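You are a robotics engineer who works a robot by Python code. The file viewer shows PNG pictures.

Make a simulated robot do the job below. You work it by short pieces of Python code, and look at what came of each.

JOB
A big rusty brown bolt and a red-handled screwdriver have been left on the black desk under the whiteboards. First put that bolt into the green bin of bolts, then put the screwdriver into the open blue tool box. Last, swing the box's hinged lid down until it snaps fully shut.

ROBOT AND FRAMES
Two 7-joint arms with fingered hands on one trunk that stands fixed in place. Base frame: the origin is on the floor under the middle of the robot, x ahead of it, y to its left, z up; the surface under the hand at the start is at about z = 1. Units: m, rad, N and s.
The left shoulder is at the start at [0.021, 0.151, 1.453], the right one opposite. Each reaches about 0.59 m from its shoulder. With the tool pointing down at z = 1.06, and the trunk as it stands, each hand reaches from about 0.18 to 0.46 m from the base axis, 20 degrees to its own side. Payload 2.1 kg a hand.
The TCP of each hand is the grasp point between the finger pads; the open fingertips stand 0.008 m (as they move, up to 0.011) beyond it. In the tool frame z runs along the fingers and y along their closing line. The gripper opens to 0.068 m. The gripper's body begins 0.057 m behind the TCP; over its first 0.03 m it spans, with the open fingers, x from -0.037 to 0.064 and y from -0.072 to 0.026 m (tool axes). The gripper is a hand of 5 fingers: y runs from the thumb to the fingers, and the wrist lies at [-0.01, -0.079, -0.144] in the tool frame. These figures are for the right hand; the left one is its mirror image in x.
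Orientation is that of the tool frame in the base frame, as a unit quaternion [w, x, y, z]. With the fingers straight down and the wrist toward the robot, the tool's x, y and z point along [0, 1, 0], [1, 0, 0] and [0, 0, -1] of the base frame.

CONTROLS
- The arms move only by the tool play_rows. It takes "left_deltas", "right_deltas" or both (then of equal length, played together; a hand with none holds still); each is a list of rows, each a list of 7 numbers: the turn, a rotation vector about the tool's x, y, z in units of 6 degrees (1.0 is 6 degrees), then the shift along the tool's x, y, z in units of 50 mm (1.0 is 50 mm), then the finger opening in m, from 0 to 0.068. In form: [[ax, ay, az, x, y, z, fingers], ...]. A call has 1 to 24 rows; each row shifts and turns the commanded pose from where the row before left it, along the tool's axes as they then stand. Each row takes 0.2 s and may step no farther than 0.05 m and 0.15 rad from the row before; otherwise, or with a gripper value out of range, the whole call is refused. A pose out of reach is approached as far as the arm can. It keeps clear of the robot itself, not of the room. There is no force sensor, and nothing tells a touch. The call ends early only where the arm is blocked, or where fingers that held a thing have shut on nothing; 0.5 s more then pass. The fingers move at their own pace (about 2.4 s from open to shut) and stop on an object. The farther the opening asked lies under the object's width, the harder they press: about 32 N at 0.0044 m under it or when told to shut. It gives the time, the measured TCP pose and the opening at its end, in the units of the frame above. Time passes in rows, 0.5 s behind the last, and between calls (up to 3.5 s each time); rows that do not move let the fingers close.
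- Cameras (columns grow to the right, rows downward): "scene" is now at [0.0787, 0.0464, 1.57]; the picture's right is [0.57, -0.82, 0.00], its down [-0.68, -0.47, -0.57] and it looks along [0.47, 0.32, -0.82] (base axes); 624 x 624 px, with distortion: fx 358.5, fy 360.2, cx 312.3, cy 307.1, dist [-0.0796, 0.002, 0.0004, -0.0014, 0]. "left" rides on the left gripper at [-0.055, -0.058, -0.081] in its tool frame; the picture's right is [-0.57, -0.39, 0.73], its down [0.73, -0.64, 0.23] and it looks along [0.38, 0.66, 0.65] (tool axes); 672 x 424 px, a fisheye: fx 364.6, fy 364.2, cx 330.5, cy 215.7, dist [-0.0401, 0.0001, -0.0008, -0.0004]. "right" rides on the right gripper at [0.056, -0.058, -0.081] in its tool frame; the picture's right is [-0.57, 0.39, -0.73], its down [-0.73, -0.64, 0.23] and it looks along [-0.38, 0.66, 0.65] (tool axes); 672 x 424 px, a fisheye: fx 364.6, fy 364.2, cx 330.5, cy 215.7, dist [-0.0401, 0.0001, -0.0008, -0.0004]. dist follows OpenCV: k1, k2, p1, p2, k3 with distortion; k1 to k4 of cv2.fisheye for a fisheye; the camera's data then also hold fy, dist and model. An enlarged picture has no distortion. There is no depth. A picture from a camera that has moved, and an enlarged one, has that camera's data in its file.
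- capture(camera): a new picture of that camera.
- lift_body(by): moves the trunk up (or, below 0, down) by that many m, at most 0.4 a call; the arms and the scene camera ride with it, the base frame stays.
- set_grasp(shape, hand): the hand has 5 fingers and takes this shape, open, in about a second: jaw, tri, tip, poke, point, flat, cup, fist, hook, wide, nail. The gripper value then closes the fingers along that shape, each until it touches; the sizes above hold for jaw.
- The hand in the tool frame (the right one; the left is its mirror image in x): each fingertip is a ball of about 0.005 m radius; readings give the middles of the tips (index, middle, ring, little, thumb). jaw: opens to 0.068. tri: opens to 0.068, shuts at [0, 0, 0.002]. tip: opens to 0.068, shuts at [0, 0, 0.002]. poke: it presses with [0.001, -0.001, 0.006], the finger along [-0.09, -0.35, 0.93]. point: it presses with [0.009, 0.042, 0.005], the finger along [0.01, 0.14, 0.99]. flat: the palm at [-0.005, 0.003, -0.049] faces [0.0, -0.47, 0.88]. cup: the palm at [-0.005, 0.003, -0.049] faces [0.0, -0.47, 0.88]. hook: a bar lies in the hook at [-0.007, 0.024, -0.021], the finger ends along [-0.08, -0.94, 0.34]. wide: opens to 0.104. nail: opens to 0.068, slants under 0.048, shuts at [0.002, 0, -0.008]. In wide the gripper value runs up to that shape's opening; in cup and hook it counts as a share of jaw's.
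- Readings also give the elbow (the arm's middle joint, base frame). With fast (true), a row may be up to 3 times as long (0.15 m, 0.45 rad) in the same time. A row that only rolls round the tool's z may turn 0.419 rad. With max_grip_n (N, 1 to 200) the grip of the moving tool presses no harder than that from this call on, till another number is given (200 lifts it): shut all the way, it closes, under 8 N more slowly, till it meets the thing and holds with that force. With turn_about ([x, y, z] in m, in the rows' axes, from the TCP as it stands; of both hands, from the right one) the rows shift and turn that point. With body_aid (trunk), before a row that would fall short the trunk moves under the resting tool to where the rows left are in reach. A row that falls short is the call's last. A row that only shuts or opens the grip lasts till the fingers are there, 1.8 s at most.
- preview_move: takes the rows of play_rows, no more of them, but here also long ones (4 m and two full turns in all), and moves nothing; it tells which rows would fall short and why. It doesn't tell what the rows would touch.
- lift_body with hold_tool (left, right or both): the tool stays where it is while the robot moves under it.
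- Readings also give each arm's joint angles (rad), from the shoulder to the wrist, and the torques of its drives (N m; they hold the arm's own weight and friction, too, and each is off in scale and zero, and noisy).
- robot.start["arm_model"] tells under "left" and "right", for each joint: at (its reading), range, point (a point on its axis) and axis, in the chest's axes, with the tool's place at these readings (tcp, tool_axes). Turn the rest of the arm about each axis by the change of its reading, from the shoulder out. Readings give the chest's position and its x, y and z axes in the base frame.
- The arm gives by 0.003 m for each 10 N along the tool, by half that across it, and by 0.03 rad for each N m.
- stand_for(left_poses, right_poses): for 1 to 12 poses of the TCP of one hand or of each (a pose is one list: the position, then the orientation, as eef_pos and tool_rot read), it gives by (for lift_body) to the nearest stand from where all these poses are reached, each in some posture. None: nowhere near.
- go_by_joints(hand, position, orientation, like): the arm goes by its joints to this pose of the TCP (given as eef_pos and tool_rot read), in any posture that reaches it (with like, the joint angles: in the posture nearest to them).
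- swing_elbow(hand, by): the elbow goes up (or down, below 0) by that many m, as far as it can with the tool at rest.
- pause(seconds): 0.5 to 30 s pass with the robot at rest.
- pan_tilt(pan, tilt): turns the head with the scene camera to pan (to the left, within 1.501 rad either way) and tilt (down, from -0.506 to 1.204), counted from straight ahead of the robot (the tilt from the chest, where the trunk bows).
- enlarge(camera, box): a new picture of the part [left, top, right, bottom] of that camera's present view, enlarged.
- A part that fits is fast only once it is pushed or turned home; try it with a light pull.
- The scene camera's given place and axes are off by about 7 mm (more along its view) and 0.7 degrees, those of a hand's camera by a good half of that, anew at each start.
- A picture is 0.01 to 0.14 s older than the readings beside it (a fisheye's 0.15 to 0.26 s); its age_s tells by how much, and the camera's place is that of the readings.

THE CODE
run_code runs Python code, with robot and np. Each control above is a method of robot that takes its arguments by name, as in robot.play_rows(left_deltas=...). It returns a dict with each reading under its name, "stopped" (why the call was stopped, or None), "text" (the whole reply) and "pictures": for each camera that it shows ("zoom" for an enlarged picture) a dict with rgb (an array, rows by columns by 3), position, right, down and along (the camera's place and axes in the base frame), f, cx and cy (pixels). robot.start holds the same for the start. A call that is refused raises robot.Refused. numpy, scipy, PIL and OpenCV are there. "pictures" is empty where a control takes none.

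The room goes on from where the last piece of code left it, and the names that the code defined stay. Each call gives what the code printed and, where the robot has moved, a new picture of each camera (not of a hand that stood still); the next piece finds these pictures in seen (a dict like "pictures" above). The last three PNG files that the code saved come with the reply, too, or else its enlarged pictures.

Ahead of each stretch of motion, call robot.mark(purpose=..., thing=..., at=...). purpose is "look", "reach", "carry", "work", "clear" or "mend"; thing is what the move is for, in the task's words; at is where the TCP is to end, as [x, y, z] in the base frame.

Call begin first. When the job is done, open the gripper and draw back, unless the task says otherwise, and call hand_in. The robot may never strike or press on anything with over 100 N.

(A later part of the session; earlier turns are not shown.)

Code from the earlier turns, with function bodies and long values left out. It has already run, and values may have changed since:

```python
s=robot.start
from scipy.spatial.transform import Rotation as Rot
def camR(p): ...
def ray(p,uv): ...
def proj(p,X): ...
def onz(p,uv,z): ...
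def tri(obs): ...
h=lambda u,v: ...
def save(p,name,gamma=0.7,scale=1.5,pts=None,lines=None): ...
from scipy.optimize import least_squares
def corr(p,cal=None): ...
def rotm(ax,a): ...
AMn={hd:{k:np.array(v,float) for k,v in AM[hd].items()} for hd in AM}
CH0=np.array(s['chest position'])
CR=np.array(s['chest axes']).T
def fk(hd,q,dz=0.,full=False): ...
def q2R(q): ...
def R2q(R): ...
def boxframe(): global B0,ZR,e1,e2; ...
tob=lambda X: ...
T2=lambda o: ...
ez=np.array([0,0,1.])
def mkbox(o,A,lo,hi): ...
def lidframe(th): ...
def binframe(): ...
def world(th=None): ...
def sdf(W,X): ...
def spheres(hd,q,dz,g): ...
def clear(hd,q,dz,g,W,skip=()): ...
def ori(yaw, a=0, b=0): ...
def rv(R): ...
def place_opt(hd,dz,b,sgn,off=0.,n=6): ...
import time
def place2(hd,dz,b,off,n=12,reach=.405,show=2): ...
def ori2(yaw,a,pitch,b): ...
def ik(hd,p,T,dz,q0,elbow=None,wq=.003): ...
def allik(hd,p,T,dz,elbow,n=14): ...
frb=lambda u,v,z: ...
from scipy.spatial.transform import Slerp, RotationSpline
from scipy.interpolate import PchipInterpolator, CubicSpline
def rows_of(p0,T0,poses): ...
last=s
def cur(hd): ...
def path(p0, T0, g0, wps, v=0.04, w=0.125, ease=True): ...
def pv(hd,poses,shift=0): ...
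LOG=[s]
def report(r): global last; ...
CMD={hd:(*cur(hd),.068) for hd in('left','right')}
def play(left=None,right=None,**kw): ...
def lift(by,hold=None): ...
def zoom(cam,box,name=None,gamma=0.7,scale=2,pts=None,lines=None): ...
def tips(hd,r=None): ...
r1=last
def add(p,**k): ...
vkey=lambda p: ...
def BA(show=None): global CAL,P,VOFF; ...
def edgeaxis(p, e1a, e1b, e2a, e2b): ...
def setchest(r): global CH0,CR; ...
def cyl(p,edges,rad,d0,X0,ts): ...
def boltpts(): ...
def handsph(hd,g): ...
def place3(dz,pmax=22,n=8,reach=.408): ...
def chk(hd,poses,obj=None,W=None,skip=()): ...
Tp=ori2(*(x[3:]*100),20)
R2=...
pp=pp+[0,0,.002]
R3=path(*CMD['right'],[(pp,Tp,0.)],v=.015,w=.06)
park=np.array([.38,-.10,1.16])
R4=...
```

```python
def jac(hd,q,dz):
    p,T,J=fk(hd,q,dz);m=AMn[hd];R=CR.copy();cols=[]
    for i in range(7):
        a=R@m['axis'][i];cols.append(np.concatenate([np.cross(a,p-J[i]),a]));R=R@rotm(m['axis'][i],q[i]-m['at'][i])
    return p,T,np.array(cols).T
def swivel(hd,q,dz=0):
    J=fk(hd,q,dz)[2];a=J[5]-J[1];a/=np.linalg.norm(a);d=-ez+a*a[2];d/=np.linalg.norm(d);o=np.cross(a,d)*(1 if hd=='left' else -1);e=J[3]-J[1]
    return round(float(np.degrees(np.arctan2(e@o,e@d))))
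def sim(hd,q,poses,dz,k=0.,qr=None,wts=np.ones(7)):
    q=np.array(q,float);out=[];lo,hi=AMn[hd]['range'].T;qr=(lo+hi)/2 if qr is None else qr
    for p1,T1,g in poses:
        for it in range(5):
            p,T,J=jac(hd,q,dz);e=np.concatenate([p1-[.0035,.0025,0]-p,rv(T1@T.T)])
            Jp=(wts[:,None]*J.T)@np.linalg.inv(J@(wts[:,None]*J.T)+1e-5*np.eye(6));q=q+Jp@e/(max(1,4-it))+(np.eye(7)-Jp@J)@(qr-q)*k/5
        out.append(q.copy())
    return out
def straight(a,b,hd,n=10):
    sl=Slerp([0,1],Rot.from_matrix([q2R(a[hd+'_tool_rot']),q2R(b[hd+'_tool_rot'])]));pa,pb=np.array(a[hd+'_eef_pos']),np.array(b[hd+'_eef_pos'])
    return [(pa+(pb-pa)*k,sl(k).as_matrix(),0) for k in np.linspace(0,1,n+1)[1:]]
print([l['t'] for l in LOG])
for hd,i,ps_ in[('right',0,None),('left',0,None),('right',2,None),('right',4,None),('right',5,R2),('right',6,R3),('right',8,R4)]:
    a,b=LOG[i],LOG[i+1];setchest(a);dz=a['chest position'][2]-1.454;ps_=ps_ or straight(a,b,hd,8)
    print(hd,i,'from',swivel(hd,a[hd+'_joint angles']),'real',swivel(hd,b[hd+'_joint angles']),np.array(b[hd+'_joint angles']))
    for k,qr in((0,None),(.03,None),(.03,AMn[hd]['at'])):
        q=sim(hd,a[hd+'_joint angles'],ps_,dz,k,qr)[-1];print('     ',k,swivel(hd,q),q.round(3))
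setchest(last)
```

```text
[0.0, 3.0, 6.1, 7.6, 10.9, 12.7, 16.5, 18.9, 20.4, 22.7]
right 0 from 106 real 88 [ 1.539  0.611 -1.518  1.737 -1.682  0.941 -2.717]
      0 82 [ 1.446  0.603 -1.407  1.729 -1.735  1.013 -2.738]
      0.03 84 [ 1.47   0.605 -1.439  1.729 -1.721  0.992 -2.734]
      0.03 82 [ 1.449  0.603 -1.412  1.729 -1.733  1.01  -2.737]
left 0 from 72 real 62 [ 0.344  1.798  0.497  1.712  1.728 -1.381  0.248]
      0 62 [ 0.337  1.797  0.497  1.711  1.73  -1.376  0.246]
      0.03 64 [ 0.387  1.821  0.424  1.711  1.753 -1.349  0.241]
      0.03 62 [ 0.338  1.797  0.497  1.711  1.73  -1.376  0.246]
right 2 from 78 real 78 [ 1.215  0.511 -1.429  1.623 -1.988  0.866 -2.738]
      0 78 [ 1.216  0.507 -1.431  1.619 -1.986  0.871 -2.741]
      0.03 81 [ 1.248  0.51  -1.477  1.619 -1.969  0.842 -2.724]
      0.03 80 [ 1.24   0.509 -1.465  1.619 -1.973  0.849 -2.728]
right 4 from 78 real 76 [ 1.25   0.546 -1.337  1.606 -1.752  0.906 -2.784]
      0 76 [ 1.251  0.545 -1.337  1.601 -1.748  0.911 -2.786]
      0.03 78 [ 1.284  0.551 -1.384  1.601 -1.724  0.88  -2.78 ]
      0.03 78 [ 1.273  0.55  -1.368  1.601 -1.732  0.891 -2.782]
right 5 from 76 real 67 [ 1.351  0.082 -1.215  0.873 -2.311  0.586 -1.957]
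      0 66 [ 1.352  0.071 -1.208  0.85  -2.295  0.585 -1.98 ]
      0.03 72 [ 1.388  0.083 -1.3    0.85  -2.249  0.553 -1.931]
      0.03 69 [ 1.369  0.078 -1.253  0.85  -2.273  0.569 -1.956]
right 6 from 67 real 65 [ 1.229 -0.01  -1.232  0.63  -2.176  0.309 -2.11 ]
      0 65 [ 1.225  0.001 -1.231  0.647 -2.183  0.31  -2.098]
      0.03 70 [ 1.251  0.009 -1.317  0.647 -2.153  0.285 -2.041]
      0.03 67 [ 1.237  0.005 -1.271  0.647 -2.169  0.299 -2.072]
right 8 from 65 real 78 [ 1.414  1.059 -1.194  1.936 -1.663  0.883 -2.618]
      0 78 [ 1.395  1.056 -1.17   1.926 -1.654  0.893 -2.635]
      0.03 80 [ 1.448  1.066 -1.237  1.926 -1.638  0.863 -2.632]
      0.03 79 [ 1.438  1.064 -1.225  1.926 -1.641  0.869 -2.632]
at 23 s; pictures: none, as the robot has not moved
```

```python
boxframe();W0=world()
sd=(P['s1']+P['s3']-P['s2']-P['s4']);sd[2]=0;sd/=np.linalg.norm(sd);sc=(P['s1']+P['s3'])/2
ps=sc-sd*.012;ps[2]=1.013;ysd=np.degrees(np.arctan2(sd[1],sd[0]))-90;print(ps,ysd)
def prof(hd,q0,poses,dz,W=None,obj=None,skip=('desk',),verbose=True):
    W=W or W0;qs=sim(hd,q0,poses,dz);lo,hi=AMn[hd]['range'].T;cs=[];ms=[]
    for q,(p,T,g) in zip(qs,poses):
        c=clear(hd,q,dz,g,W,skip);cs.append(c);ms.append(np.minimum(q-lo,hi-q).min());ex=''
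        if obj:d=sdf(W,p+obj[0]@T.T)-obj[1][:,None];ex=' obj %.3f %s'%(d.min(),list(W)[d.min(0).argmin()])
        if verbose:print(p.round(3),q.round(2),'el',fk(hd,q,dz)[2][3].round(3),swivel(hd,q),c,ex)
    return qs[-1],min(cs),round(min(ms),2)
setchest(s)
qL=r1['left_joint angles'];p0,T0,_=CMD['left']
for dz in(0,.03,.06):
  for a in(0,12):
    pl=p0+[0,0,dz+.211]
    L1=path(pl,T0,.068,[(np.array([.3,.15,1.40]),ori(20,25),.055),(np.array([.28,.12,1.25]),ori(35,20),.05),(ps+[0,-.005,.09],ori(ysd,a),.05),(ps,ori(ysd,a),.05)])
    print(dz,a,prof('left',qL,L1,dz,verbose=(dz==.06 and a==0)))
```

```text
[0.258  0.1394 1.013 ] 44.59348890832794
0 0 (array([-1.9997,  2.997 ,  0.4717,  1.4534,  0.6236, -1.1251,  2.9633]), (0.001, 23, 'lid'), np.float64(-0.85))
0 12 (array([-2.0926,  3.1246,  0.4099,  1.3501,  0.6558, -1.3277,  3.0434]), (0.018, 23, 'lid'), np.float64(-0.94))
0.03 0 (array([-2.1584,  3.0039,  0.5382,  1.2169,  0.5846, -1.0614,  2.8777]), (0.004, 24, 'lid'), np.float64(-1.01))
0.03 12 (array([-2.2635,  3.121 ,  0.4802,  1.0799,  0.5885, -1.2533,  2.942 ]), (0.019, 23, 'lid'), np.float64(-1.11))
[0.29  0.312 1.607] [ 0.36  1.76  0.48  1.83  1.66 -1.37  0.36] el [0.024 0.362 1.571] 63 (0.193, 18, 'lid') 
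[0.293 0.282 1.583] [ 0.38  1.7   0.45  2.06  1.52 -1.36  0.59] el [0.029 0.365 1.558] 65 (0.193, 18, 'lid') 
[0.296 0.254 1.558] [ 0.33  1.7   0.41  2.26  1.38 -1.33  0.83] el [0.032 0.365 1.557] 73 (0.193, 18, 'lid') 
[0.298 0.228 1.53 ] [ 0.23  1.78  0.38  2.43  1.24 -1.26  1.12] el [0.032 0.361 1.574] 86 (0.181, 4, 'latchn') 
[0.299 0.204 1.501] [ 0.03  1.95  0.41  2.56  1.06 -1.22  1.48] el [0.043 0.349 1.605] 103 (0.159, 4, 'latchn') 
[0.3   0.182 1.469] [-0.24  2.14  0.49  2.64  0.87 -1.27  1.85] el [0.074 0.327 1.633] 117 (0.137, 4, 'latchn') 
[0.3   0.164 1.436] [-0.52  2.34  0.57  2.67  0.74 -1.42  2.18] el [0.121 0.297 1.644] 127 (0.114, 4, 'lid') 
[0.3  0.15 1.4 ] [-0.78  2.53  0.63  2.65  0.67 -1.58  2.44] el [0.168 0.263 1.632] 131 (0.092, 4, 'lid') 
[0.298 0.139 1.364] [-1.01  2.68  0.66  2.57  0.66 -1.72  2.62] el [0.204 0.233 1.604] 132 (0.069, 2, 'lid') 
[0.293 0.13  1.327] [-1.21  2.79  0.68  2.47  0.67 -1.8   2.75] el [0.226 0.21  1.57 ] 130 (0.046, 2, 'lid') 
[0.286 0.123 1.29 ] [-1.38  2.87  0.68  2.35  0.68 -1.84  2.83] el [0.236 0.193 1.535] 127 (0.037, 3, 'lid') 
[0.28  0.12  1.253] [-1.53  2.92  0.66  2.22  0.67 -1.83  2.89] el [0.239 0.183 1.502] 124 (0.041, 7, 'lid') 
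[0.274 0.122 1.215] [-1.64  2.92  0.65  2.09  0.65 -1.74  2.91] el [0.236 0.183 1.477] 123 (0.045, 3, 'handle') 
[0.267 0.125 1.181] [-1.73  2.89  0.64  1.98  0.63 -1.6   2.9 ] el [0.231 0.19  1.459] 123 (0.033, 7, 'handle') 
[0.261 0.13  1.146] [-1.81  2.86  0.63  1.86  0.61 -1.44  2.89] el [0.224 0.197 1.442] 123 (0.035, 7, 'handle') 
[0.258 0.134 1.108] [-1.93  2.86  0.62  1.67  0.58 -1.29  2.87] el [0.215 0.196 1.419] 125 (0.023, 25, 'lid') 
[0.258 0.137 1.07 ] [-2.07  2.92  0.61  1.43  0.55 -1.18  2.85] el [0.201 0.184 1.392] 126 (0.012, 25, 'lid') 
[0.258 0.139 1.032] [-2.24  2.99  0.61  1.11  0.55 -1.04  2.81] el [0.18  0.168 1.362] 127 (0.01, 24, 'lid') 
[0.258 0.139 1.013] [-2.34  3.05  0.62  0.9   0.56 -0.95  2.77] el [0.164 0.156 1.346] 127 (0.017, 24, 'lid') 
0.06 0 (array([-2.3396,  3.046 ,  0.6152,  0.9006,  0.5607, -0.9513,  2.7688]), (0.01, 24, 'lid'), np.float64(-1.19))
0.06 12 (array([-2.4839,  3.1725,  0.5624,  0.6656,  0.5365, -1.0979,  2.8085]), (0.025, 24, 'lid'), np.float64(-1.33))
at 23 s; pictures: none, as the robot has not moved
```

```python
def fastjac(hd,q,dz):
    m=AMn[hd];R=CR;t=CH0+[0,0,dz];J=np.empty((7,3));Ax=np.empty((7,3));d=q-m['at']
    Rs=np.eye(3)+np.sin(d)[:,None,None]*m['K']+(1-np.cos(d))[:,None,None]*m['K2']
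    for i in range(7):
        p=m['point'][i];J[i]=R@p+t;Ax[i]=R@m['axis'][i];R=R@Rs[i];t=J[i]-R@p
    p=R@m['tcp']+t
    return p+[.0035,.0025,0],R@m['tool_axes'].T,np.hstack([np.cross(Ax,p-J),Ax]).T,J
for hd in AMn:
    m=AMn[hd];m['axis']/=np.linalg.norm(m['axis'],axis=1,keepdims=True);m['K']=np.array([[[0,-a[2],a[1]],[a[2],0,-a[0]],[-a[1],a[0],0]] for a in m['axis']]);m['K2']=m['K']@m['K']
def fsim(hd,q,poses,dzs,its=3):
    q=np.array(q,float);Q=[];JJ=[];dzs=np.broadcast_to(dzs,len(poses))
    for (p1,T1,g),dz in zip(poses,dzs):
        for it in range(its):
            p,T,J,pts=fastjac(hd,q,dz);D=T1@T.T;e=np.array([*(p1-p),(D[2,1]-D[1,2])/2,(D[0,2]-D[2,0])/2,(D[1,0]-D[0,1])/2])
            q=q+J.T@np.linalg.solve(J@J.T+1e-5*np.eye(6),e)/(2 if it==0 else 1)
        Q.append(q);JJ.append(pts)
    return np.array(Q),JJ
armr=np.array([.05,.045,.045,.045,.047,.043,.04,.04,.04])
def costs(hd,poses,Q,JJ,W,obj=None,m_arm=.035,m_hand=.025):
    lo,hi=AMn[hd]['range'].T;S=handsph(hd,poses[0][2]);X=[];n=len(poses)
    if obj:S=np.vstack([S,np.hstack([obj[0],obj[1][:,None]])])
    for (p,T,g),J in zip(poses,JJ):X.append(np.vstack([p+S[:,:3]@T.T,np.linspace(J[1],J[3],6)[1:],np.linspace(J[3],J[4],3)[1:],np.linspace(J[4],J[5],4)[1:-1]]))
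    X=np.array(X);r=np.concatenate([S[:,3],armr]);mg=np.concatenate([np.full(len(S),m_hand),np.full(9,m_arm)])
    d=sdf(W,X.reshape(-1,3)).min(1).reshape(n,-1)-r
    return np.concatenate([30*np.maximum(mg-d,0).max(1),3*np.maximum(.12-np.minimum(Q-lo,hi-Q),0).ravel(),3*np.maximum(.05-Q[:,1],0)])
def fixedpath(Ps,Os,g,n=6):
    t=np.arange(len(Ps));tt=np.linspace(0,t[-1],n*t[-1]+1)[1:]
    return [(p,ori(*o),g) for p,o in zip(PchipInterpolator(t,np.array(Ps))(tt),PchipInterpolator(t,np.array(Os,float))(tt))]
WL={k:v for k,v in W0.items() if k.startswith(('box','lid','handle','latch'))}
def optB(dz,hold):
    q=np.array(qL);pl=p0+[0,0,dz+.211]
    if hold: q=fsim('left',qL,[(p0,T0,0)]*20,np.linspace(-.211,dz,20))[0][-1];pl=p0
    x0=np.array([.3,.27,1.39,.05,.2,0, .3,.15,1.38,.2,.25,0, .28,.11,1.22,.35,.2,0, .05,0])
    def mk(x):
        w=x[:18].reshape(3,6);og=[ysd,x[18]*100,x[19]*100]
        return [pl,*w[:,:3],ps+[0,-.005,.07],ps],[[0,20,0],*(w[:,3:]*100),og,og]
    def f(x):
        Ps,Os=mk(x);poses=fixedpath(Ps,Os,.05,4);Q,JJ=fsim('left',q,poses,dz)
        return np.concatenate([costs('left',poses,Q,JJ,WL),np.diff(Ps,axis=0).ravel(),.002*np.diff(Os,axis=0).ravel(),[.5*x[18],1*x[19]]])
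    o=least_squares(f,x0,max_nfev=25,diff_step=1e-3,x_scale=np.array([.1,.1,.1,.3,.3,.3]*3+[.3,.3]));Ps,Os=mk(o.x)
    print(dz,hold,'cost',round(o.cost,3),np.hstack([Ps,Os]).round(3),sep='\n');print(prof('left',q,fixedpath(Ps,Os,.05,3),dz));return Ps,Os,q
t0=time.time();B1=optB(.06,True);print(time.time()-t0)
```

```text
0.06
True
cost
0.169
[[ 0.288  0.327  1.347  0.    20.     0.   ]
 [ 0.313  0.319  1.36  -6.021 10.1    7.95 ]
 [ 0.295  0.221  1.362 51.523 42.207  6.672]
 [ 0.267  0.111  1.241 33.668 23.359 -2.547]
 [ 0.258  0.134  1.083 44.593  1.411 -5.628]
 [ 0.258  0.139  1.013 44.593  1.411 -5.628]]
[0.302 0.326 1.353] [-0.04  0.65  0.64  2.12  0.89 -1.47 -0.18] el [0.035 0.294 1.349] 31 (0.055, 4, 'latchn') 
[0.31  0.323 1.357] [ 0.02  0.71  0.55  2.1   0.85 -1.5  -0.15] el [0.046 0.303 1.358] 33 (0.056, 4, 'latchn') 
[0.313 0.319 1.36 ] [ 0.04  0.72  0.51  2.12  0.82 -1.51 -0.12] el [0.049 0.304 1.359] 34 (0.053, 4, 'latchn') 
[0.31  0.299 1.361] [-0.02  0.56  0.44  2.35  0.44 -1.49  0.15] el [0.04  0.275 1.334] 30 (0.028, 4, 'latchn') 
[0.303 0.26  1.362] [-0.02  0.25 -0.02  2.49 -0.6  -1.51  0.51] el [0.041 0.203 1.301] 15 (0.016, 4, 'lid') 
[0.295 0.221 1.362] [ 0.02  0.06 -0.34  2.34 -1.24 -1.57  0.71] el [0.048 0.154 1.296] 4 (0.023, 4, 'lid') 
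[0.285 0.177 1.341] [-0.08  0.01 -0.49  2.34 -1.28 -1.56  0.79] el [0.026 0.14  1.294] -2 (0.039, 4, 'lid') 
[0.275 0.132 1.293] [-0.22  0.04 -0.58  2.3  -1.16 -1.46  0.94] el [-0.007  0.144  1.296] -7 (0.033, 3, 'lid') 
[0.267 0.111 1.241] [-0.29  0.08 -0.57  2.2  -1.01 -1.35  1.07] el [-0.022  0.154  1.299] -8 (0.054, 7, 'lid') 
[0.263 0.116 1.187] [-0.3   0.09 -0.48  2.04 -0.86 -1.27  1.19] el [-0.023  0.158  1.299] -6 (0.043, 7, 'handle') 
[0.259 0.127 1.128] [-0.26  0.08 -0.39  1.8  -0.71 -1.17  1.31] el [-0.013  0.157  1.297] -3 (0.048, 7, 'handle') 
[0.258 0.134 1.083] [-0.2   0.07 -0.34  1.55 -0.67 -1.03  1.42] el [0.001 0.156 1.295] -1 (0.063, 7, 'lid') 
[0.258 0.137 1.052] [-0.14  0.05 -0.34  1.33 -0.73 -0.91  1.54] el [0.013 0.153 1.294] 0 (0.069, 7, 'lid') 
[0.258 0.139 1.028] [-0.07  0.03 -0.34  1.11 -0.82 -0.8   1.68] el [0.029 0.148 1.294] 1 (0.079, 11, 'lid') 
[0.258 0.139 1.013] [-0.01  0.01 -0.35  0.94 -0.89 -0.73  1.79] el [0.042 0.145 1.295] 1 (0.079, 24, 'lid') 
(array([-0.0111,  0.0148, -0.3494,  0.9419, -0.8913, -0.7343,  1.7889]), (0.016, 4, 'lid'), np.float64(0.02))
3.2529735565185547
at 23 s; pictures: none, as the robot has not moved
```

```python
robot.mark(purpose='reach',thing='red-handled screwdriver',at=[float(x) for x in ps])
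r=lift(.27,hold='left');setchest(last);print(last['chest position'],last['chest axes'],swivel('left',last['left_joint angles']))
```

```text
t 27.2 stopped None dz 0.059
  left [0.2882, 0.3267, 1.3458] g 0.0676 q [-0.082, 0.454, 0.791, 2.182, 0.895, -1.429, -0.281] el [0.022, 0.2632, 1.324] tq [2.22, 3.76, 1.25, 1.6, 0.09, 0.18, 0.03] (0.049, 4, 'latchn')
  right [0.3775, -0.0992, 1.4285] g 0.0391 q [1.154, 0.965, -0.895, 1.894, -1.74, 1.03, -2.665] el [0.1536, -0.3198, 1.4723] tq [5.29, 1.71, 2.52, 0.47, 0.02, -0.2, 0.04] (0.299, 0, 'lid')
[0.0044, 0.0009, 1.5133] [[1.0, 0.0, -0.0047], [0.0, 1.0, -0.0003], [0.0047, 0.0003, 1.0]] 22
at 27 s; pictures: scene, right
```

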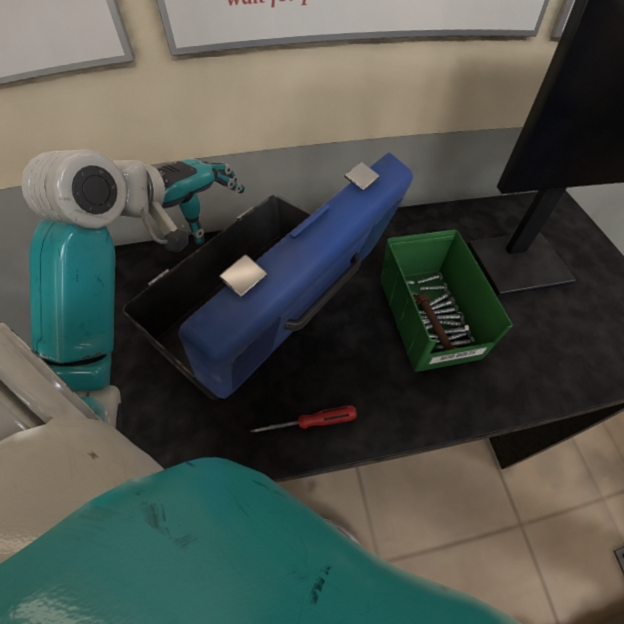

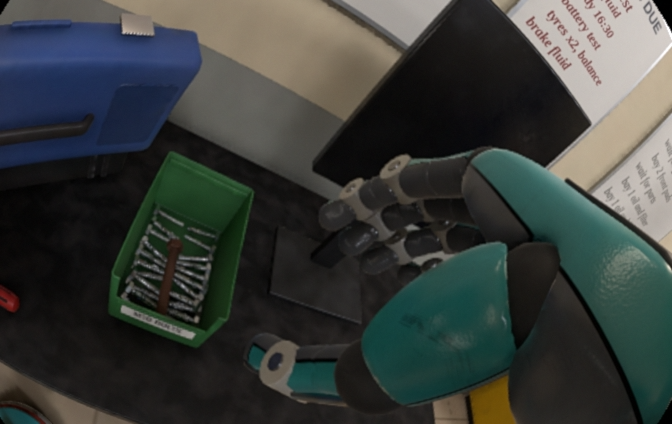

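```python
r5=last;dz=last['chest position'][2]-1.454
Ts=ori(ysd,0,0);pab=ps+[0,-.004,.075]
for wps in([(np.array([.325,.265,1.372]),ori(15,30),.06),(np.array([.325,.16,1.355]),ori(28,35),.055),(np.array([.285,.12,1.24]),ori(36,22),.05),(pab,Ts,.05)],
           [(np.array([.335,.27,1.372]),ori(12,30),.06),(np.array([.345,.16,1.355]),ori(22,35),.055),(np.array([.295,.118,1.24]),ori(34,22),.05),(pab,Ts,.05)]):
    L1=path(*CMD['left'],wps);print(prof('left',last['left_joint angles'],L1+[(ps,Ts,.05)],dz));print(len(L1),pv('left',L1+[(ps,Ts,.05)]))
ZS11=zoom('scene',[150,140,290,300],'a.png',pts=np.vstack([tips('left'),P['nA'],P['nB'],P['nC'],P['nD']]))
ZL7=zoom('left',[240,180,460,424],'b.png',pts=tips('left'))
```

```text
[0.297 0.319 1.353] [-0.05  0.43  0.74  2.22  0.81 -1.41 -0.21] el [0.03  0.255 1.322] 21 (0.041, 4, 'latchn') 
[0.314 0.299 1.365] [ 0.01  0.36  0.62  2.32  0.58 -1.39 -0.08] el [0.043 0.239 1.314] 17 (0.025, 25, 'lid') 
[0.325 0.271 1.372] [ 0.05  0.24  0.45  2.42  0.29 -1.38  0.04] el [0.053 0.212 1.305] 12 (0.014, 25, 'lid') 
[0.325 0.234 1.37 ] [ 0.03  0.08  0.24  2.51 -0.07 -1.35  0.12] el [0.051 0.172 1.297] 4 (0.018, 25, 'lid') 
[0.325 0.196 1.365] [-0.02 -0.09  0.01  2.51 -0.43 -1.27  0.18] el [0.042 0.13  1.296] -5 (0.032, 4, 'lid') 
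[0.325 0.159 1.355] [-0.08 -0.24 -0.19  2.43 -0.79 -1.16  0.31] el [0.027 0.092 1.301] -16 (0.054, 4, 'lid') 
[0.315 0.139 1.325] [-0.19 -0.32 -0.28  2.34 -0.98 -1.09  0.47] el [0.005 0.074 1.307] -24 (0.039, 2, 'lid') 
[0.302 0.127 1.291] [-0.29 -0.35 -0.3   2.26 -1.06 -1.05  0.61] el [-0.014  0.068  1.312] -29 (0.033, 3, 'lid') 
[0.289 0.121 1.255] [-0.35 -0.36 -0.28  2.17 -1.1  -1.02  0.72] el [-0.026  0.066  1.315] -33 (0.04, 7, 'lid') 
[0.28  0.12  1.218] [-0.37 -0.36 -0.23  2.06 -1.09 -1.    0.82] el [-0.029  0.066  1.316] -35 (0.049, 3, 'handle') 
[0.272 0.121 1.181] [-0.35 -0.36 -0.17  1.94 -1.05 -0.98  0.9 ] el [-0.026  0.068  1.315] -36 (0.039, 7, 'handle') 
[0.265 0.124 1.144] [-0.31 -0.35 -0.09  1.8  -0.98 -0.95  0.96] el [-0.019  0.072  1.311] -35 (0.042, 7, 'handle') 
[0.26  0.131 1.106] [-0.25 -0.32 -0.01  1.64 -0.89 -0.92  0.99] el [-0.007  0.081  1.306] -33 (0.056, 11, 'handle') 
[0.258 0.135 1.088] [-0.21 -0.29  0.03  1.55 -0.84 -0.91  1.  ] el [0.001 0.087 1.304] -30 (0.062, 7, 'lid') 
[0.258 0.139 1.013] [ 0.01 -0.21  0.09  0.9  -1.13 -0.64  1.49] el [0.048 0.106 1.3  ] -27 (0.085, 11, 'lid') 
(array([ 0.0106, -0.2094,  0.0875,  0.904 , -1.1265, -0.6407,  1.4945]), (0.014, 25, 'lid'), np.float64(0.0))
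14 every row is in reach
[0.3   0.318 1.353] [-0.04  0.43  0.73  2.22  0.8  -1.41 -0.21] el [0.031 0.255 1.322] 20 (0.041, 25, 'lid') 
[0.322 0.297 1.367] [ 0.04  0.36  0.59  2.29  0.58 -1.37 -0.08] el [0.048 0.239 1.315] 16 (0.02, 25, 'lid') 
[0.336 0.264 1.372] [ 0.08  0.23  0.41  2.38  0.27 -1.34  0.03] el [0.06  0.208 1.306] 11 (0.007, 25, 'lid') 
[0.341 0.226 1.369] [ 0.07  0.08  0.22  2.44 -0.03 -1.31  0.09] el [0.059 0.172 1.298] 4 (0.011, 25, 'lid') 
[0.344 0.189 1.363] [ 0.03 -0.07  0.03  2.44 -0.33 -1.23  0.15] el [0.053 0.135 1.297] -4 (0.033, 4, 'lid') 
[0.344 0.154 1.35 ] [-0.03 -0.23 -0.14  2.36 -0.66 -1.12  0.26] el [0.039 0.097 1.301] -14 (0.054, 4, 'lid') 
[0.33  0.135 1.32 ] [-0.14 -0.32 -0.22  2.29 -0.86 -1.05  0.39] el [0.015 0.076 1.306] -23 (0.037, 2, 'lid') 
[0.314 0.125 1.287] [-0.25 -0.37 -0.24  2.22 -0.98 -1.    0.53] el [-0.005  0.065  1.312] -29 (0.035, 3, 'lid') 
[0.299 0.119 1.252] [-0.32 -0.4  -0.24  2.14 -1.05 -0.96  0.65] el [-0.018  0.06   1.317] -34 (0.042, 7, 'lid') 
[0.288 0.118 1.216] [-0.34 -0.41 -0.19  2.04 -1.07 -0.94  0.76] el [-0.023  0.058  1.318] -37 (0.049, 3, 'handle') 
[0.277 0.119 1.18 ] [-0.34 -0.41 -0.12  1.92 -1.05 -0.92  0.85] el [-0.022  0.059  1.318] -39 (0.04, 7, 'handle') 
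[0.268 0.123 1.143] [-0.3  -0.4  -0.04  1.79 -1.   -0.91  0.91] el [-0.015  0.063  1.314] -39 (0.044, 7, 'handle') 
[0.261 0.13  1.106] [-0.25 -0.36  0.04  1.64 -0.91 -0.88  0.95] el [-0.005  0.072  1.309] -36 (0.056, 11, 'handle') 
[0.258 0.135 1.088] [-0.21 -0.34  0.08  1.55 -0.86 -0.87  0.96] el [0.002 0.079 1.306] -34 (0.062, 7, 'lid') 
[0.258 0.139 1.013] [ 0.01 -0.24  0.15  0.9  -1.17 -0.61  1.47] el [0.048 0.102 1.301] -31 (0.085, 11, 'lid') 
(array([ 0.0138, -0.2358,  0.1457,  0.904 , -1.1667, -0.6145,  1.4745]), (0.007, 25, 'lid'), np.float64(-0.01))
14 every row is in reach
at 27 s; pictures: scene, a.png, b.png
```

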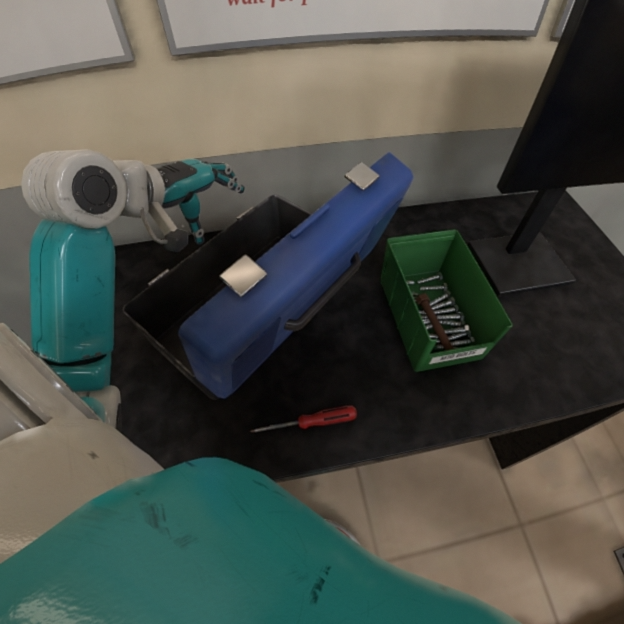

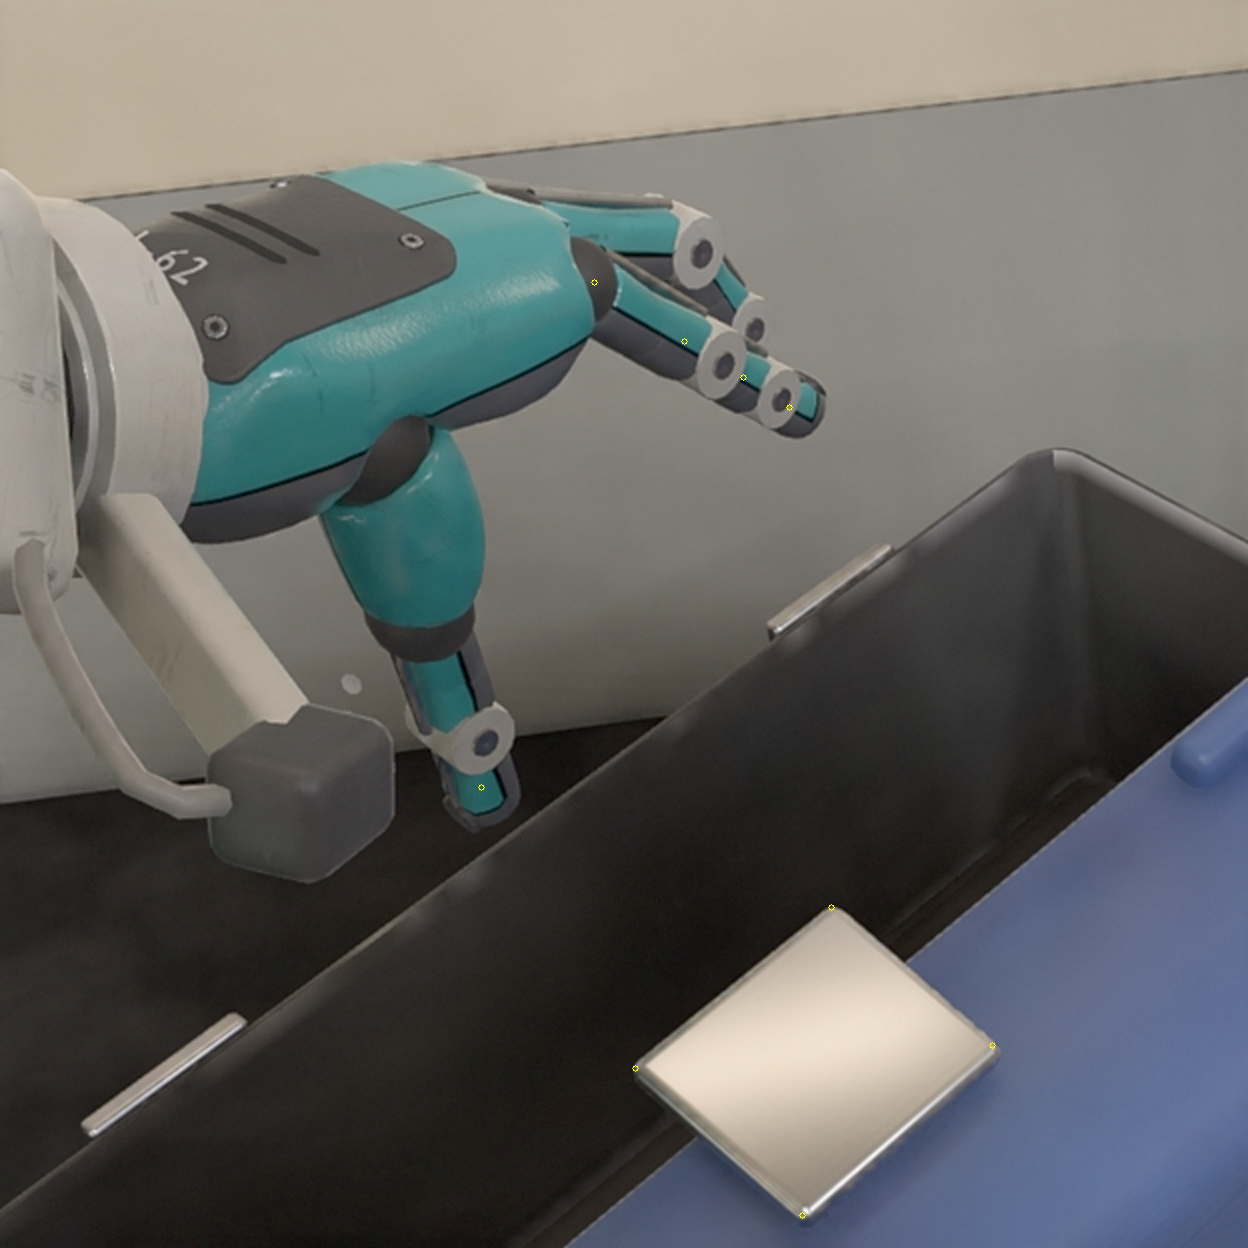

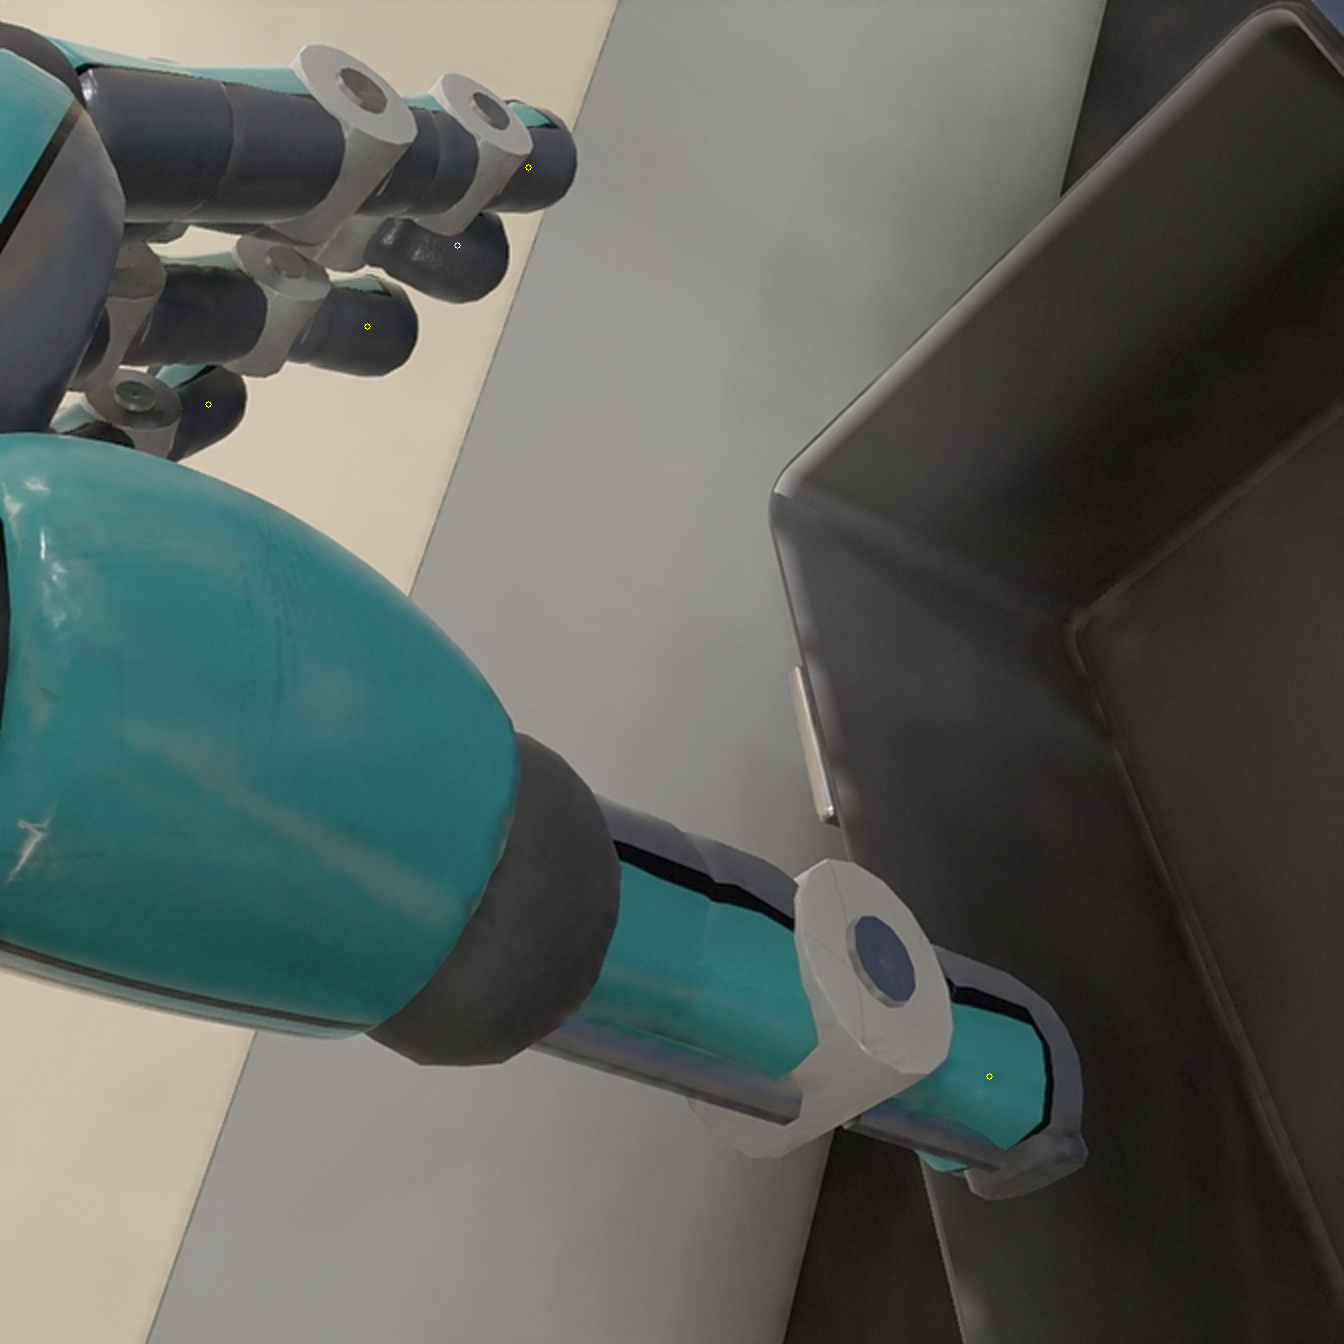

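```python
def optpath(q,start,W_init,tail,dz,g,obj=None,W=None,nf=40,m_arm=.035,m_hand=.028,hd='left',show=True):
    n=len(W_init);x0=(np.array(W_init,float)/[1,1,1,100,100,100]).ravel()
    def mk(x):
        A=np.vstack([start,x.reshape(n,6)*[1,1,1,100,100,100],*tail]);return A[:,:3],A[:,3:]
    def f(x):
        Ps,Os=mk(x);poses=fixedpath(Ps,Os,g,5);Q,JJ=fsim(hd,q,poses,dz)
        return np.concatenate([costs(hd,poses,Q,JJ,W or WL,obj,m_arm,m_hand),np.diff(Ps,axis=0).ravel(),.003*np.diff(Os,axis=0).ravel(),.1*np.diff(Q,axis=0).ravel()])
    o=least_squares(lambda x:f(x-1),x0+1,max_nfev=nf,diff_step=2e-4,x_scale=np.array([.1,.1,.1,.3,.3,.3]*n));Ps,Os=mk(o.x-1)
    if show:print('cost',round(o.cost,3));print(np.hstack([Ps,Os]).round(3))
    return [(p,ori(*o_),g) for p,o_ in zip(Ps[1:],Os[1:])]
wps=optpath(last['left_joint angles'],[*CMD['left'][0],0,20,0],[[.3,.29,1.375,15,25,0],[.29,.19,1.365,45,38,0],[.27,.115,1.25,40,22,0]],[[*pab,ysd,0,0]],dz,.05)
L1=path(*CMD['left'],wps);print(prof('left',last['left_joint angles'],L1+[(ps,Ts,.05)],dz));print(len(L1),pv('left',L1+[(ps,Ts,.05)]))
```

```text
cost 0.21
[[ 0.288  0.327  1.346  0.    20.     0.   ]
 [ 0.302  0.339  1.367 16.069  7.142 -5.193]
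 [ 0.303  0.189  1.366 41.997 53.254 12.351]
 [ 0.256  0.132  1.247 35.481 27.459 -2.36 ]
 [ 0.258  0.135  1.088 44.593  0.     0.   ]]
[0.29  0.33  1.349] [-0.04  0.49  0.77  2.16  0.86 -1.48 -0.21] el [0.031 0.268 1.329] 22 (0.05, 25, 'lid') 
[0.295 0.336 1.357] [ 0.04  0.56  0.71  2.12  0.81 -1.58 -0.07] el [0.046 0.28  1.339] 23 (0.049, 25, 'lid') 
[0.3   0.339 1.365] [ 0.12  0.62  0.65  2.08  0.76 -1.67  0.06] el [0.06  0.289 1.349] 23 (0.046, 24, 'lid') 
[0.302 0.337 1.367] [ 0.14  0.63  0.58  2.13  0.64 -1.7   0.18] el [0.064 0.289 1.35 ] 25 (0.042, 24, 'lid') 
[0.302 0.327 1.367] [ 0.1   0.59  0.51  2.24  0.47 -1.69  0.28] el [0.06  0.281 1.342] 26 (0.037, 25, 'lid') 
[0.303 0.314 1.367] [ 0.06  0.54  0.42  2.35  0.27 -1.67  0.37] el [0.055 0.271 1.334] 27 (0.027, 25, 'lid') 
[0.303 0.3   1.367] [ 0.03  0.5   0.3   2.43  0.05 -1.64  0.45] el [0.05  0.26  1.326] 27 (0.022, 25, 'lid') 
[0.303 0.285 1.367] [ 0.01  0.45  0.14  2.48 -0.21 -1.62  0.52] el [0.047 0.248 1.319] 27 (0.017, 4, 'latchn') 
[0.303 0.268 1.366] [-0.01  0.4  -0.03  2.49 -0.49 -1.59  0.59] el [0.044 0.235 1.313] 25 (0.017, 25, 'lid') 
[0.303 0.25  1.366] [-0.01  0.35 -0.2   2.46 -0.77 -1.57  0.66] el [0.043 0.22  1.307] 22 (0.015, 25, 'lid') 
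[0.303 0.23  1.366] [-0.01  0.29 -0.36  2.4  -1.04 -1.55  0.75] el [0.043 0.204 1.302] 18 (0.022, 25, 'lid') 
[0.303 0.204 1.366] [ 0.02  0.22 -0.51  2.28 -1.3  -1.56  0.84] el [0.047 0.185 1.298] 14 (0.027, 4, 'lid') 
[0.297 0.172 1.355] [ 0.    0.15 -0.62  2.24 -1.4  -1.59  0.88] el [0.042 0.167 1.296] 8 (0.042, 4, 'lid') 
[0.284 0.157 1.333] [-0.08  0.15 -0.66  2.28 -1.35 -1.58  0.93] el [0.022 0.167 1.295] 5 (0.044, 1, 'lid') 
[0.273 0.146 1.31 ] [-0.17  0.18 -0.67  2.31 -1.27 -1.55  1.01] el [0.003 0.173 1.296] 3 (0.03, 2, 'lid') 
[0.263 0.138 1.284] [-0.24  0.21 -0.67  2.31 -1.18 -1.51  1.1 ] el [-0.012  0.18   1.299] 1 (0.028, 3, 'lid') 
[0.256 0.133 1.254] [-0.29  0.25 -0.64  2.28 -1.06 -1.45  1.19] el [-0.023  0.188  1.302] 1 (0.033, 7, 'lid') 
[0.256 0.132 1.218] [-0.3   0.25 -0.59  2.18 -0.92 -1.39  1.26] el [-0.023  0.19   1.302] 3 (0.039, 7, 'lid') 
[0.256 0.133 1.179] [-0.28  0.23 -0.54  2.04 -0.81 -1.34  1.32] el [-0.018  0.187  1.301] 5 (0.029, 7, 'handle') 
[0.257 0.133 1.142] [-0.23  0.2  -0.5   1.87 -0.7  -1.29  1.36] el [-0.008  0.181  1.298] 6 (0.035, 7, 'handle') 
[0.257 0.135 1.105] [-0.16  0.16 -0.47  1.66 -0.62 -1.24  1.39] el [0.007 0.172 1.295] 7 (0.053, 11, 'handle') 
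[0.258 0.135 1.088] [-0.12  0.13 -0.45  1.55 -0.58 -1.21  1.41] el [0.016 0.167 1.295] 7 (0.062, 7, 'lid') 
[0.258 0.139 1.013] [ 0.06  0.04 -0.48  0.9  -0.75 -0.87  1.74] el [0.056 0.147 1.297] 9 (0.068, 24, 'lid') 
(array([ 0.0605,  0.0438, -0.4761,  0.904 , -0.7452, -0.8662,  1.7354]), (0.015, 25, 'lid'), np.float64(0.02))
22 every row is in reach
at 27 s; pictures: scene
```

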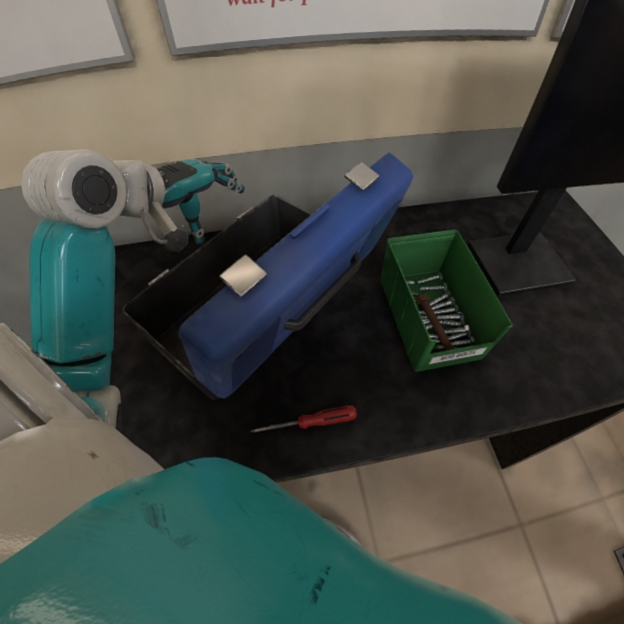

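```python
wps=[(np.array([.303,.305,1.373]),ori(21,19,0),.06),(np.array([.305,.19,1.368]),ori(43,48,8),.054),(np.array([.26,.128,1.247]),ori(43,25,2),.05),(pab,Ts,.05)]
L1=path(*CMD['left'],wps);print(prof('left',last['left_joint angles'],L1+[(ps,Ts,.05)],dz));print(len(L1),pv('left',L1+[(ps,Ts,.05)]))
```

```text
[0.291 0.325 1.351] [-0.05  0.46  0.76  2.21  0.82 -1.46 -0.19] el [0.029 0.262 1.325] 22 (0.046, 4, 'latchn') 
[0.297 0.32  1.362] [ 0.01  0.46  0.68  2.27  0.66 -1.53 -0.02] el [0.041 0.261 1.326] 21 (0.037, 25, 'lid') 
[0.302 0.311 1.371] [ 0.06  0.45  0.58  2.34  0.48 -1.6   0.12] el [0.053 0.258 1.325] 20 (0.027, 25, 'lid') 
[0.303 0.299 1.373] [ 0.08  0.41  0.46  2.42  0.26 -1.64  0.24] el [0.059 0.247 1.321] 19 (0.02, 25, 'lid') 
[0.304 0.285 1.373] [ 0.06  0.36  0.32  2.49  0.01 -1.63  0.33] el [0.057 0.233 1.314] 19 (0.017, 25, 'lid') 
[0.304 0.269 1.372] [ 0.03  0.3   0.15  2.52 -0.27 -1.59  0.4 ] el [0.052 0.217 1.307] 17 (0.015, 25, 'lid') 
[0.305 0.253 1.372] [ 0.01  0.24 -0.02  2.52 -0.56 -1.53  0.48] el [0.047 0.2   1.301] 15 (0.017, 25, 'lid') 
[0.305 0.234 1.371] [-0.01  0.17 -0.19  2.47 -0.86 -1.48  0.58] el [0.042 0.182 1.297] 11 (0.027, 4, 'lid') 
[0.305 0.211 1.37 ] [-0.02  0.11 -0.36  2.38 -1.16 -1.45  0.7 ] el [0.04  0.164 1.295] 6 (0.029, 4, 'lid') 
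[0.301 0.176 1.36 ] [-0.03  0.03 -0.5   2.29 -1.35 -1.48  0.78] el [0.036 0.143 1.294] 1 (0.042, 4, 'lid') 
[0.286 0.155 1.331] [-0.11 -0.01 -0.56  2.27 -1.35 -1.51  0.86] el [0.017 0.133 1.294] -5 (0.04, 1, 'lid') 
[0.272 0.139 1.298] [-0.2  -0.02 -0.58  2.24 -1.31 -1.51  0.95] el [-0.002  0.13   1.296] -9 (0.029, 2, 'lid') 
[0.262 0.129 1.262] [-0.26 -0.02 -0.57  2.19 -1.22 -1.49  1.04] el [-0.016  0.131  1.298] -12 (0.036, 7, 'lid') 
[0.259 0.128 1.224] [-0.28 -0.01 -0.51  2.1  -1.09 -1.44  1.12] el [-0.02   0.134  1.298] -12 (0.044, 7, 'lid') 
[0.259 0.129 1.185] [-0.28 -0.01 -0.44  1.98 -0.95 -1.37  1.18] el [-0.018  0.137  1.297] -11 (0.035, 7, 'handle') 
[0.258 0.13  1.146] [-0.25  0.   -0.38  1.84 -0.83 -1.28  1.23] el [-0.012  0.14   1.296] -9 (0.037, 7, 'handle') 
[0.258 0.133 1.107] [-0.2   0.01 -0.33  1.66 -0.72 -1.19  1.27] el [-0.     0.143  1.295] -6 (0.054, 11, 'handle') 
[0.258 0.135 1.088] [-0.17  0.01 -0.31  1.55 -0.67 -1.14  1.29] el [0.007 0.145 1.294] -4 (0.062, 7, 'lid') 
[0.258 0.139 1.013] [ 0.03 -0.02 -0.31  0.9  -0.85 -0.81  1.66] el [0.051 0.136 1.296] -2 (0.078, 23, 'lid') 
(array([ 0.0318, -0.0249, -0.3149,  0.904 , -0.8529, -0.8086,  1.6601]), (0.015, 25, 'lid'), np.float64(-0.01))
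18 every row is in reach
at 27 s; pictures: scene
```

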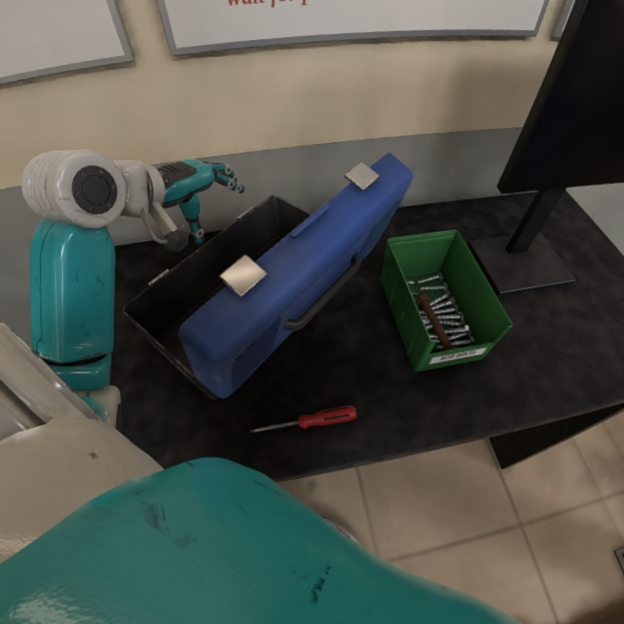

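```python
wps=[(np.array([.304,.318,1.371]),ori(21,14,-3),.06),(np.array([.31,.19,1.368]),ori(43,49,9),.054),(np.array([.26,.128,1.247]),ori(40,25,0),.05),(pab,Ts,.05)]
L1=path(*CMD['left'],wps);res=prof('left',last['left_joint angles'],L1+[(ps,Ts,.05)],dz);txt=pv('left',L1+[(ps,Ts,.05)]);print(res,len(L1),txt)
if res[1][0]>=.01 and res[2]>=.02 and txt.startswith('every'):
    robot.mark(purpose='reach',thing='red-handled screwdriver',at=[float(x) for x in ps])
    r=play(left=L1);r6=last
    ZL8=zoom('left',[330,150,600,420],'a.png',pts=np.vstack([tips('left')]+[P[k] for k in('s1','s2','s3','s4')]))
    ZS12=zoom('scene',[200,240,440,480],'b.png',pts=np.vstack([tips('left')]+[P[k] for k in('s1','s2','s3','s4','nA','nB','nC','nD')]))
```

```text
[0.291 0.326 1.35 ] [-0.05  0.47  0.76  2.19  0.84 -1.46 -0.19] el [0.03  0.263 1.326] 22 (0.047, 4, 'latchn') 
[0.297 0.325 1.36 ] [ 0.02  0.49  0.7   2.22  0.72 -1.55 -0.02] el [0.043 0.267 1.33 ] 21 (0.04, 25, 'lid') 
[0.302 0.321 1.369] [ 0.09  0.51  0.61  2.25  0.59 -1.63  0.13] el [0.057 0.269 1.333] 21 (0.033, 25, 'lid') 
[0.305 0.314 1.371] [ 0.12  0.5   0.51  2.31  0.41 -1.69  0.26] el [0.064 0.265 1.332] 21 (0.025, 25, 'lid') 
[0.306 0.301 1.371] [ 0.1   0.46  0.39  2.39  0.19 -1.68  0.35] el [0.063 0.255 1.326] 22 (0.018, 25, 'lid') 
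[0.307 0.287 1.371] [ 0.07  0.41  0.25  2.46 -0.06 -1.65  0.43] el [0.059 0.243 1.319] 23 (0.015, 25, 'lid') 
[0.308 0.271 1.37 ] [ 0.05  0.37  0.08  2.49 -0.33 -1.62  0.51] el [0.056 0.229 1.312] 22 (0.012, 25, 'lid') 
[0.309 0.253 1.37 ] [ 0.04  0.32 -0.1   2.48 -0.61 -1.59  0.58] el [0.053 0.215 1.306] 20 (0.01, 25, 'lid') 
[0.309 0.234 1.37 ] [ 0.03  0.26 -0.27  2.43 -0.9  -1.56  0.67] el [0.051 0.199 1.302] 17 (0.018, 25, 'lid') 
[0.31  0.207 1.369] [ 0.04  0.19 -0.44  2.32 -1.18 -1.55  0.77] el [0.053 0.18  1.298] 13 (0.029, 4, 'lid') 
[0.304 0.173 1.357] [ 0.03  0.11 -0.57  2.26 -1.32 -1.58  0.82] el [0.049 0.159 1.296] 7 (0.043, 4, 'lid') 
[0.288 0.153 1.328] [-0.07  0.09 -0.62  2.27 -1.29 -1.59  0.9 ] el [0.026 0.154 1.294] 2 (0.039, 2, 'lid') 
[0.273 0.139 1.297] [-0.16  0.09 -0.64  2.27 -1.23 -1.58  0.99] el [0.006 0.154 1.294] -2 (0.029, 3, 'lid') 
[0.262 0.13  1.263] [-0.23  0.11 -0.63  2.24 -1.13 -1.54  1.08] el [-0.01   0.158  1.296] -4 (0.035, 7, 'lid') 
[0.259 0.128 1.225] [-0.26  0.12 -0.57  2.15 -0.99 -1.47  1.17] el [-0.016  0.162  1.297] -4 (0.042, 7, 'lid') 
[0.259 0.129 1.186] [-0.26  0.12 -0.51  2.02 -0.87 -1.4   1.25] el [-0.014  0.164  1.297] -2 (0.034, 7, 'handle') 
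[0.258 0.13  1.147] [-0.23  0.12 -0.46  1.86 -0.75 -1.32  1.3 ] el [-0.008  0.163  1.296] 0 (0.036, 7, 'handle') 
[0.258 0.133 1.107] [-0.18  0.1  -0.42  1.67 -0.66 -1.23  1.35] el [0.004 0.161 1.295] 2 (0.053, 11, 'handle') 
[0.258 0.135 1.088] [-0.14  0.09 -0.4   1.55 -0.61 -1.19  1.37] el [0.013 0.159 1.294] 3 (0.062, 7, 'lid') 
[0.258 0.139 1.013] [ 0.05  0.02 -0.42  0.9  -0.78 -0.85  1.71] el [0.054 0.143 1.296] 5 (0.071, 24, 'lid') 
(array([ 0.0492,  0.0203, -0.4194,  0.904 , -0.7829, -0.8467,  1.7085]), (0.01, 25, 'lid'), np.float64(0.03)) 19 every row is in reach
t 32.0 stopped None dz 0.059
  left [0.2598, 0.1369, 1.0883] g 0.0493 q [-0.073, 0.216, -0.55, 1.552, -0.517, -1.264, 1.499] el [0.0256, 0.1858, 1.2989] tq [1.94, 0.34, 0.73, 2.0, -0.28, 0.04, -0.01] (0.057, 26, 'lid')
  right [0.3775, -0.1016, 1.4295] g 0.0391 q [1.161, 0.963, -0.894, 1.894, -1.738, 1.035, -2.663] el [0.1601, -0.3204, 1.4703] tq [4.69, 1.81, 2.53, 0.73, -0.03, -0.28, 0.05] (0.3, 0, 'lid')
  err left [0.0018 0.0015 0.0003] [ 0.17 -0.19  0.38]
at 32 s; pictures: scene, left, a.png, b.png
```

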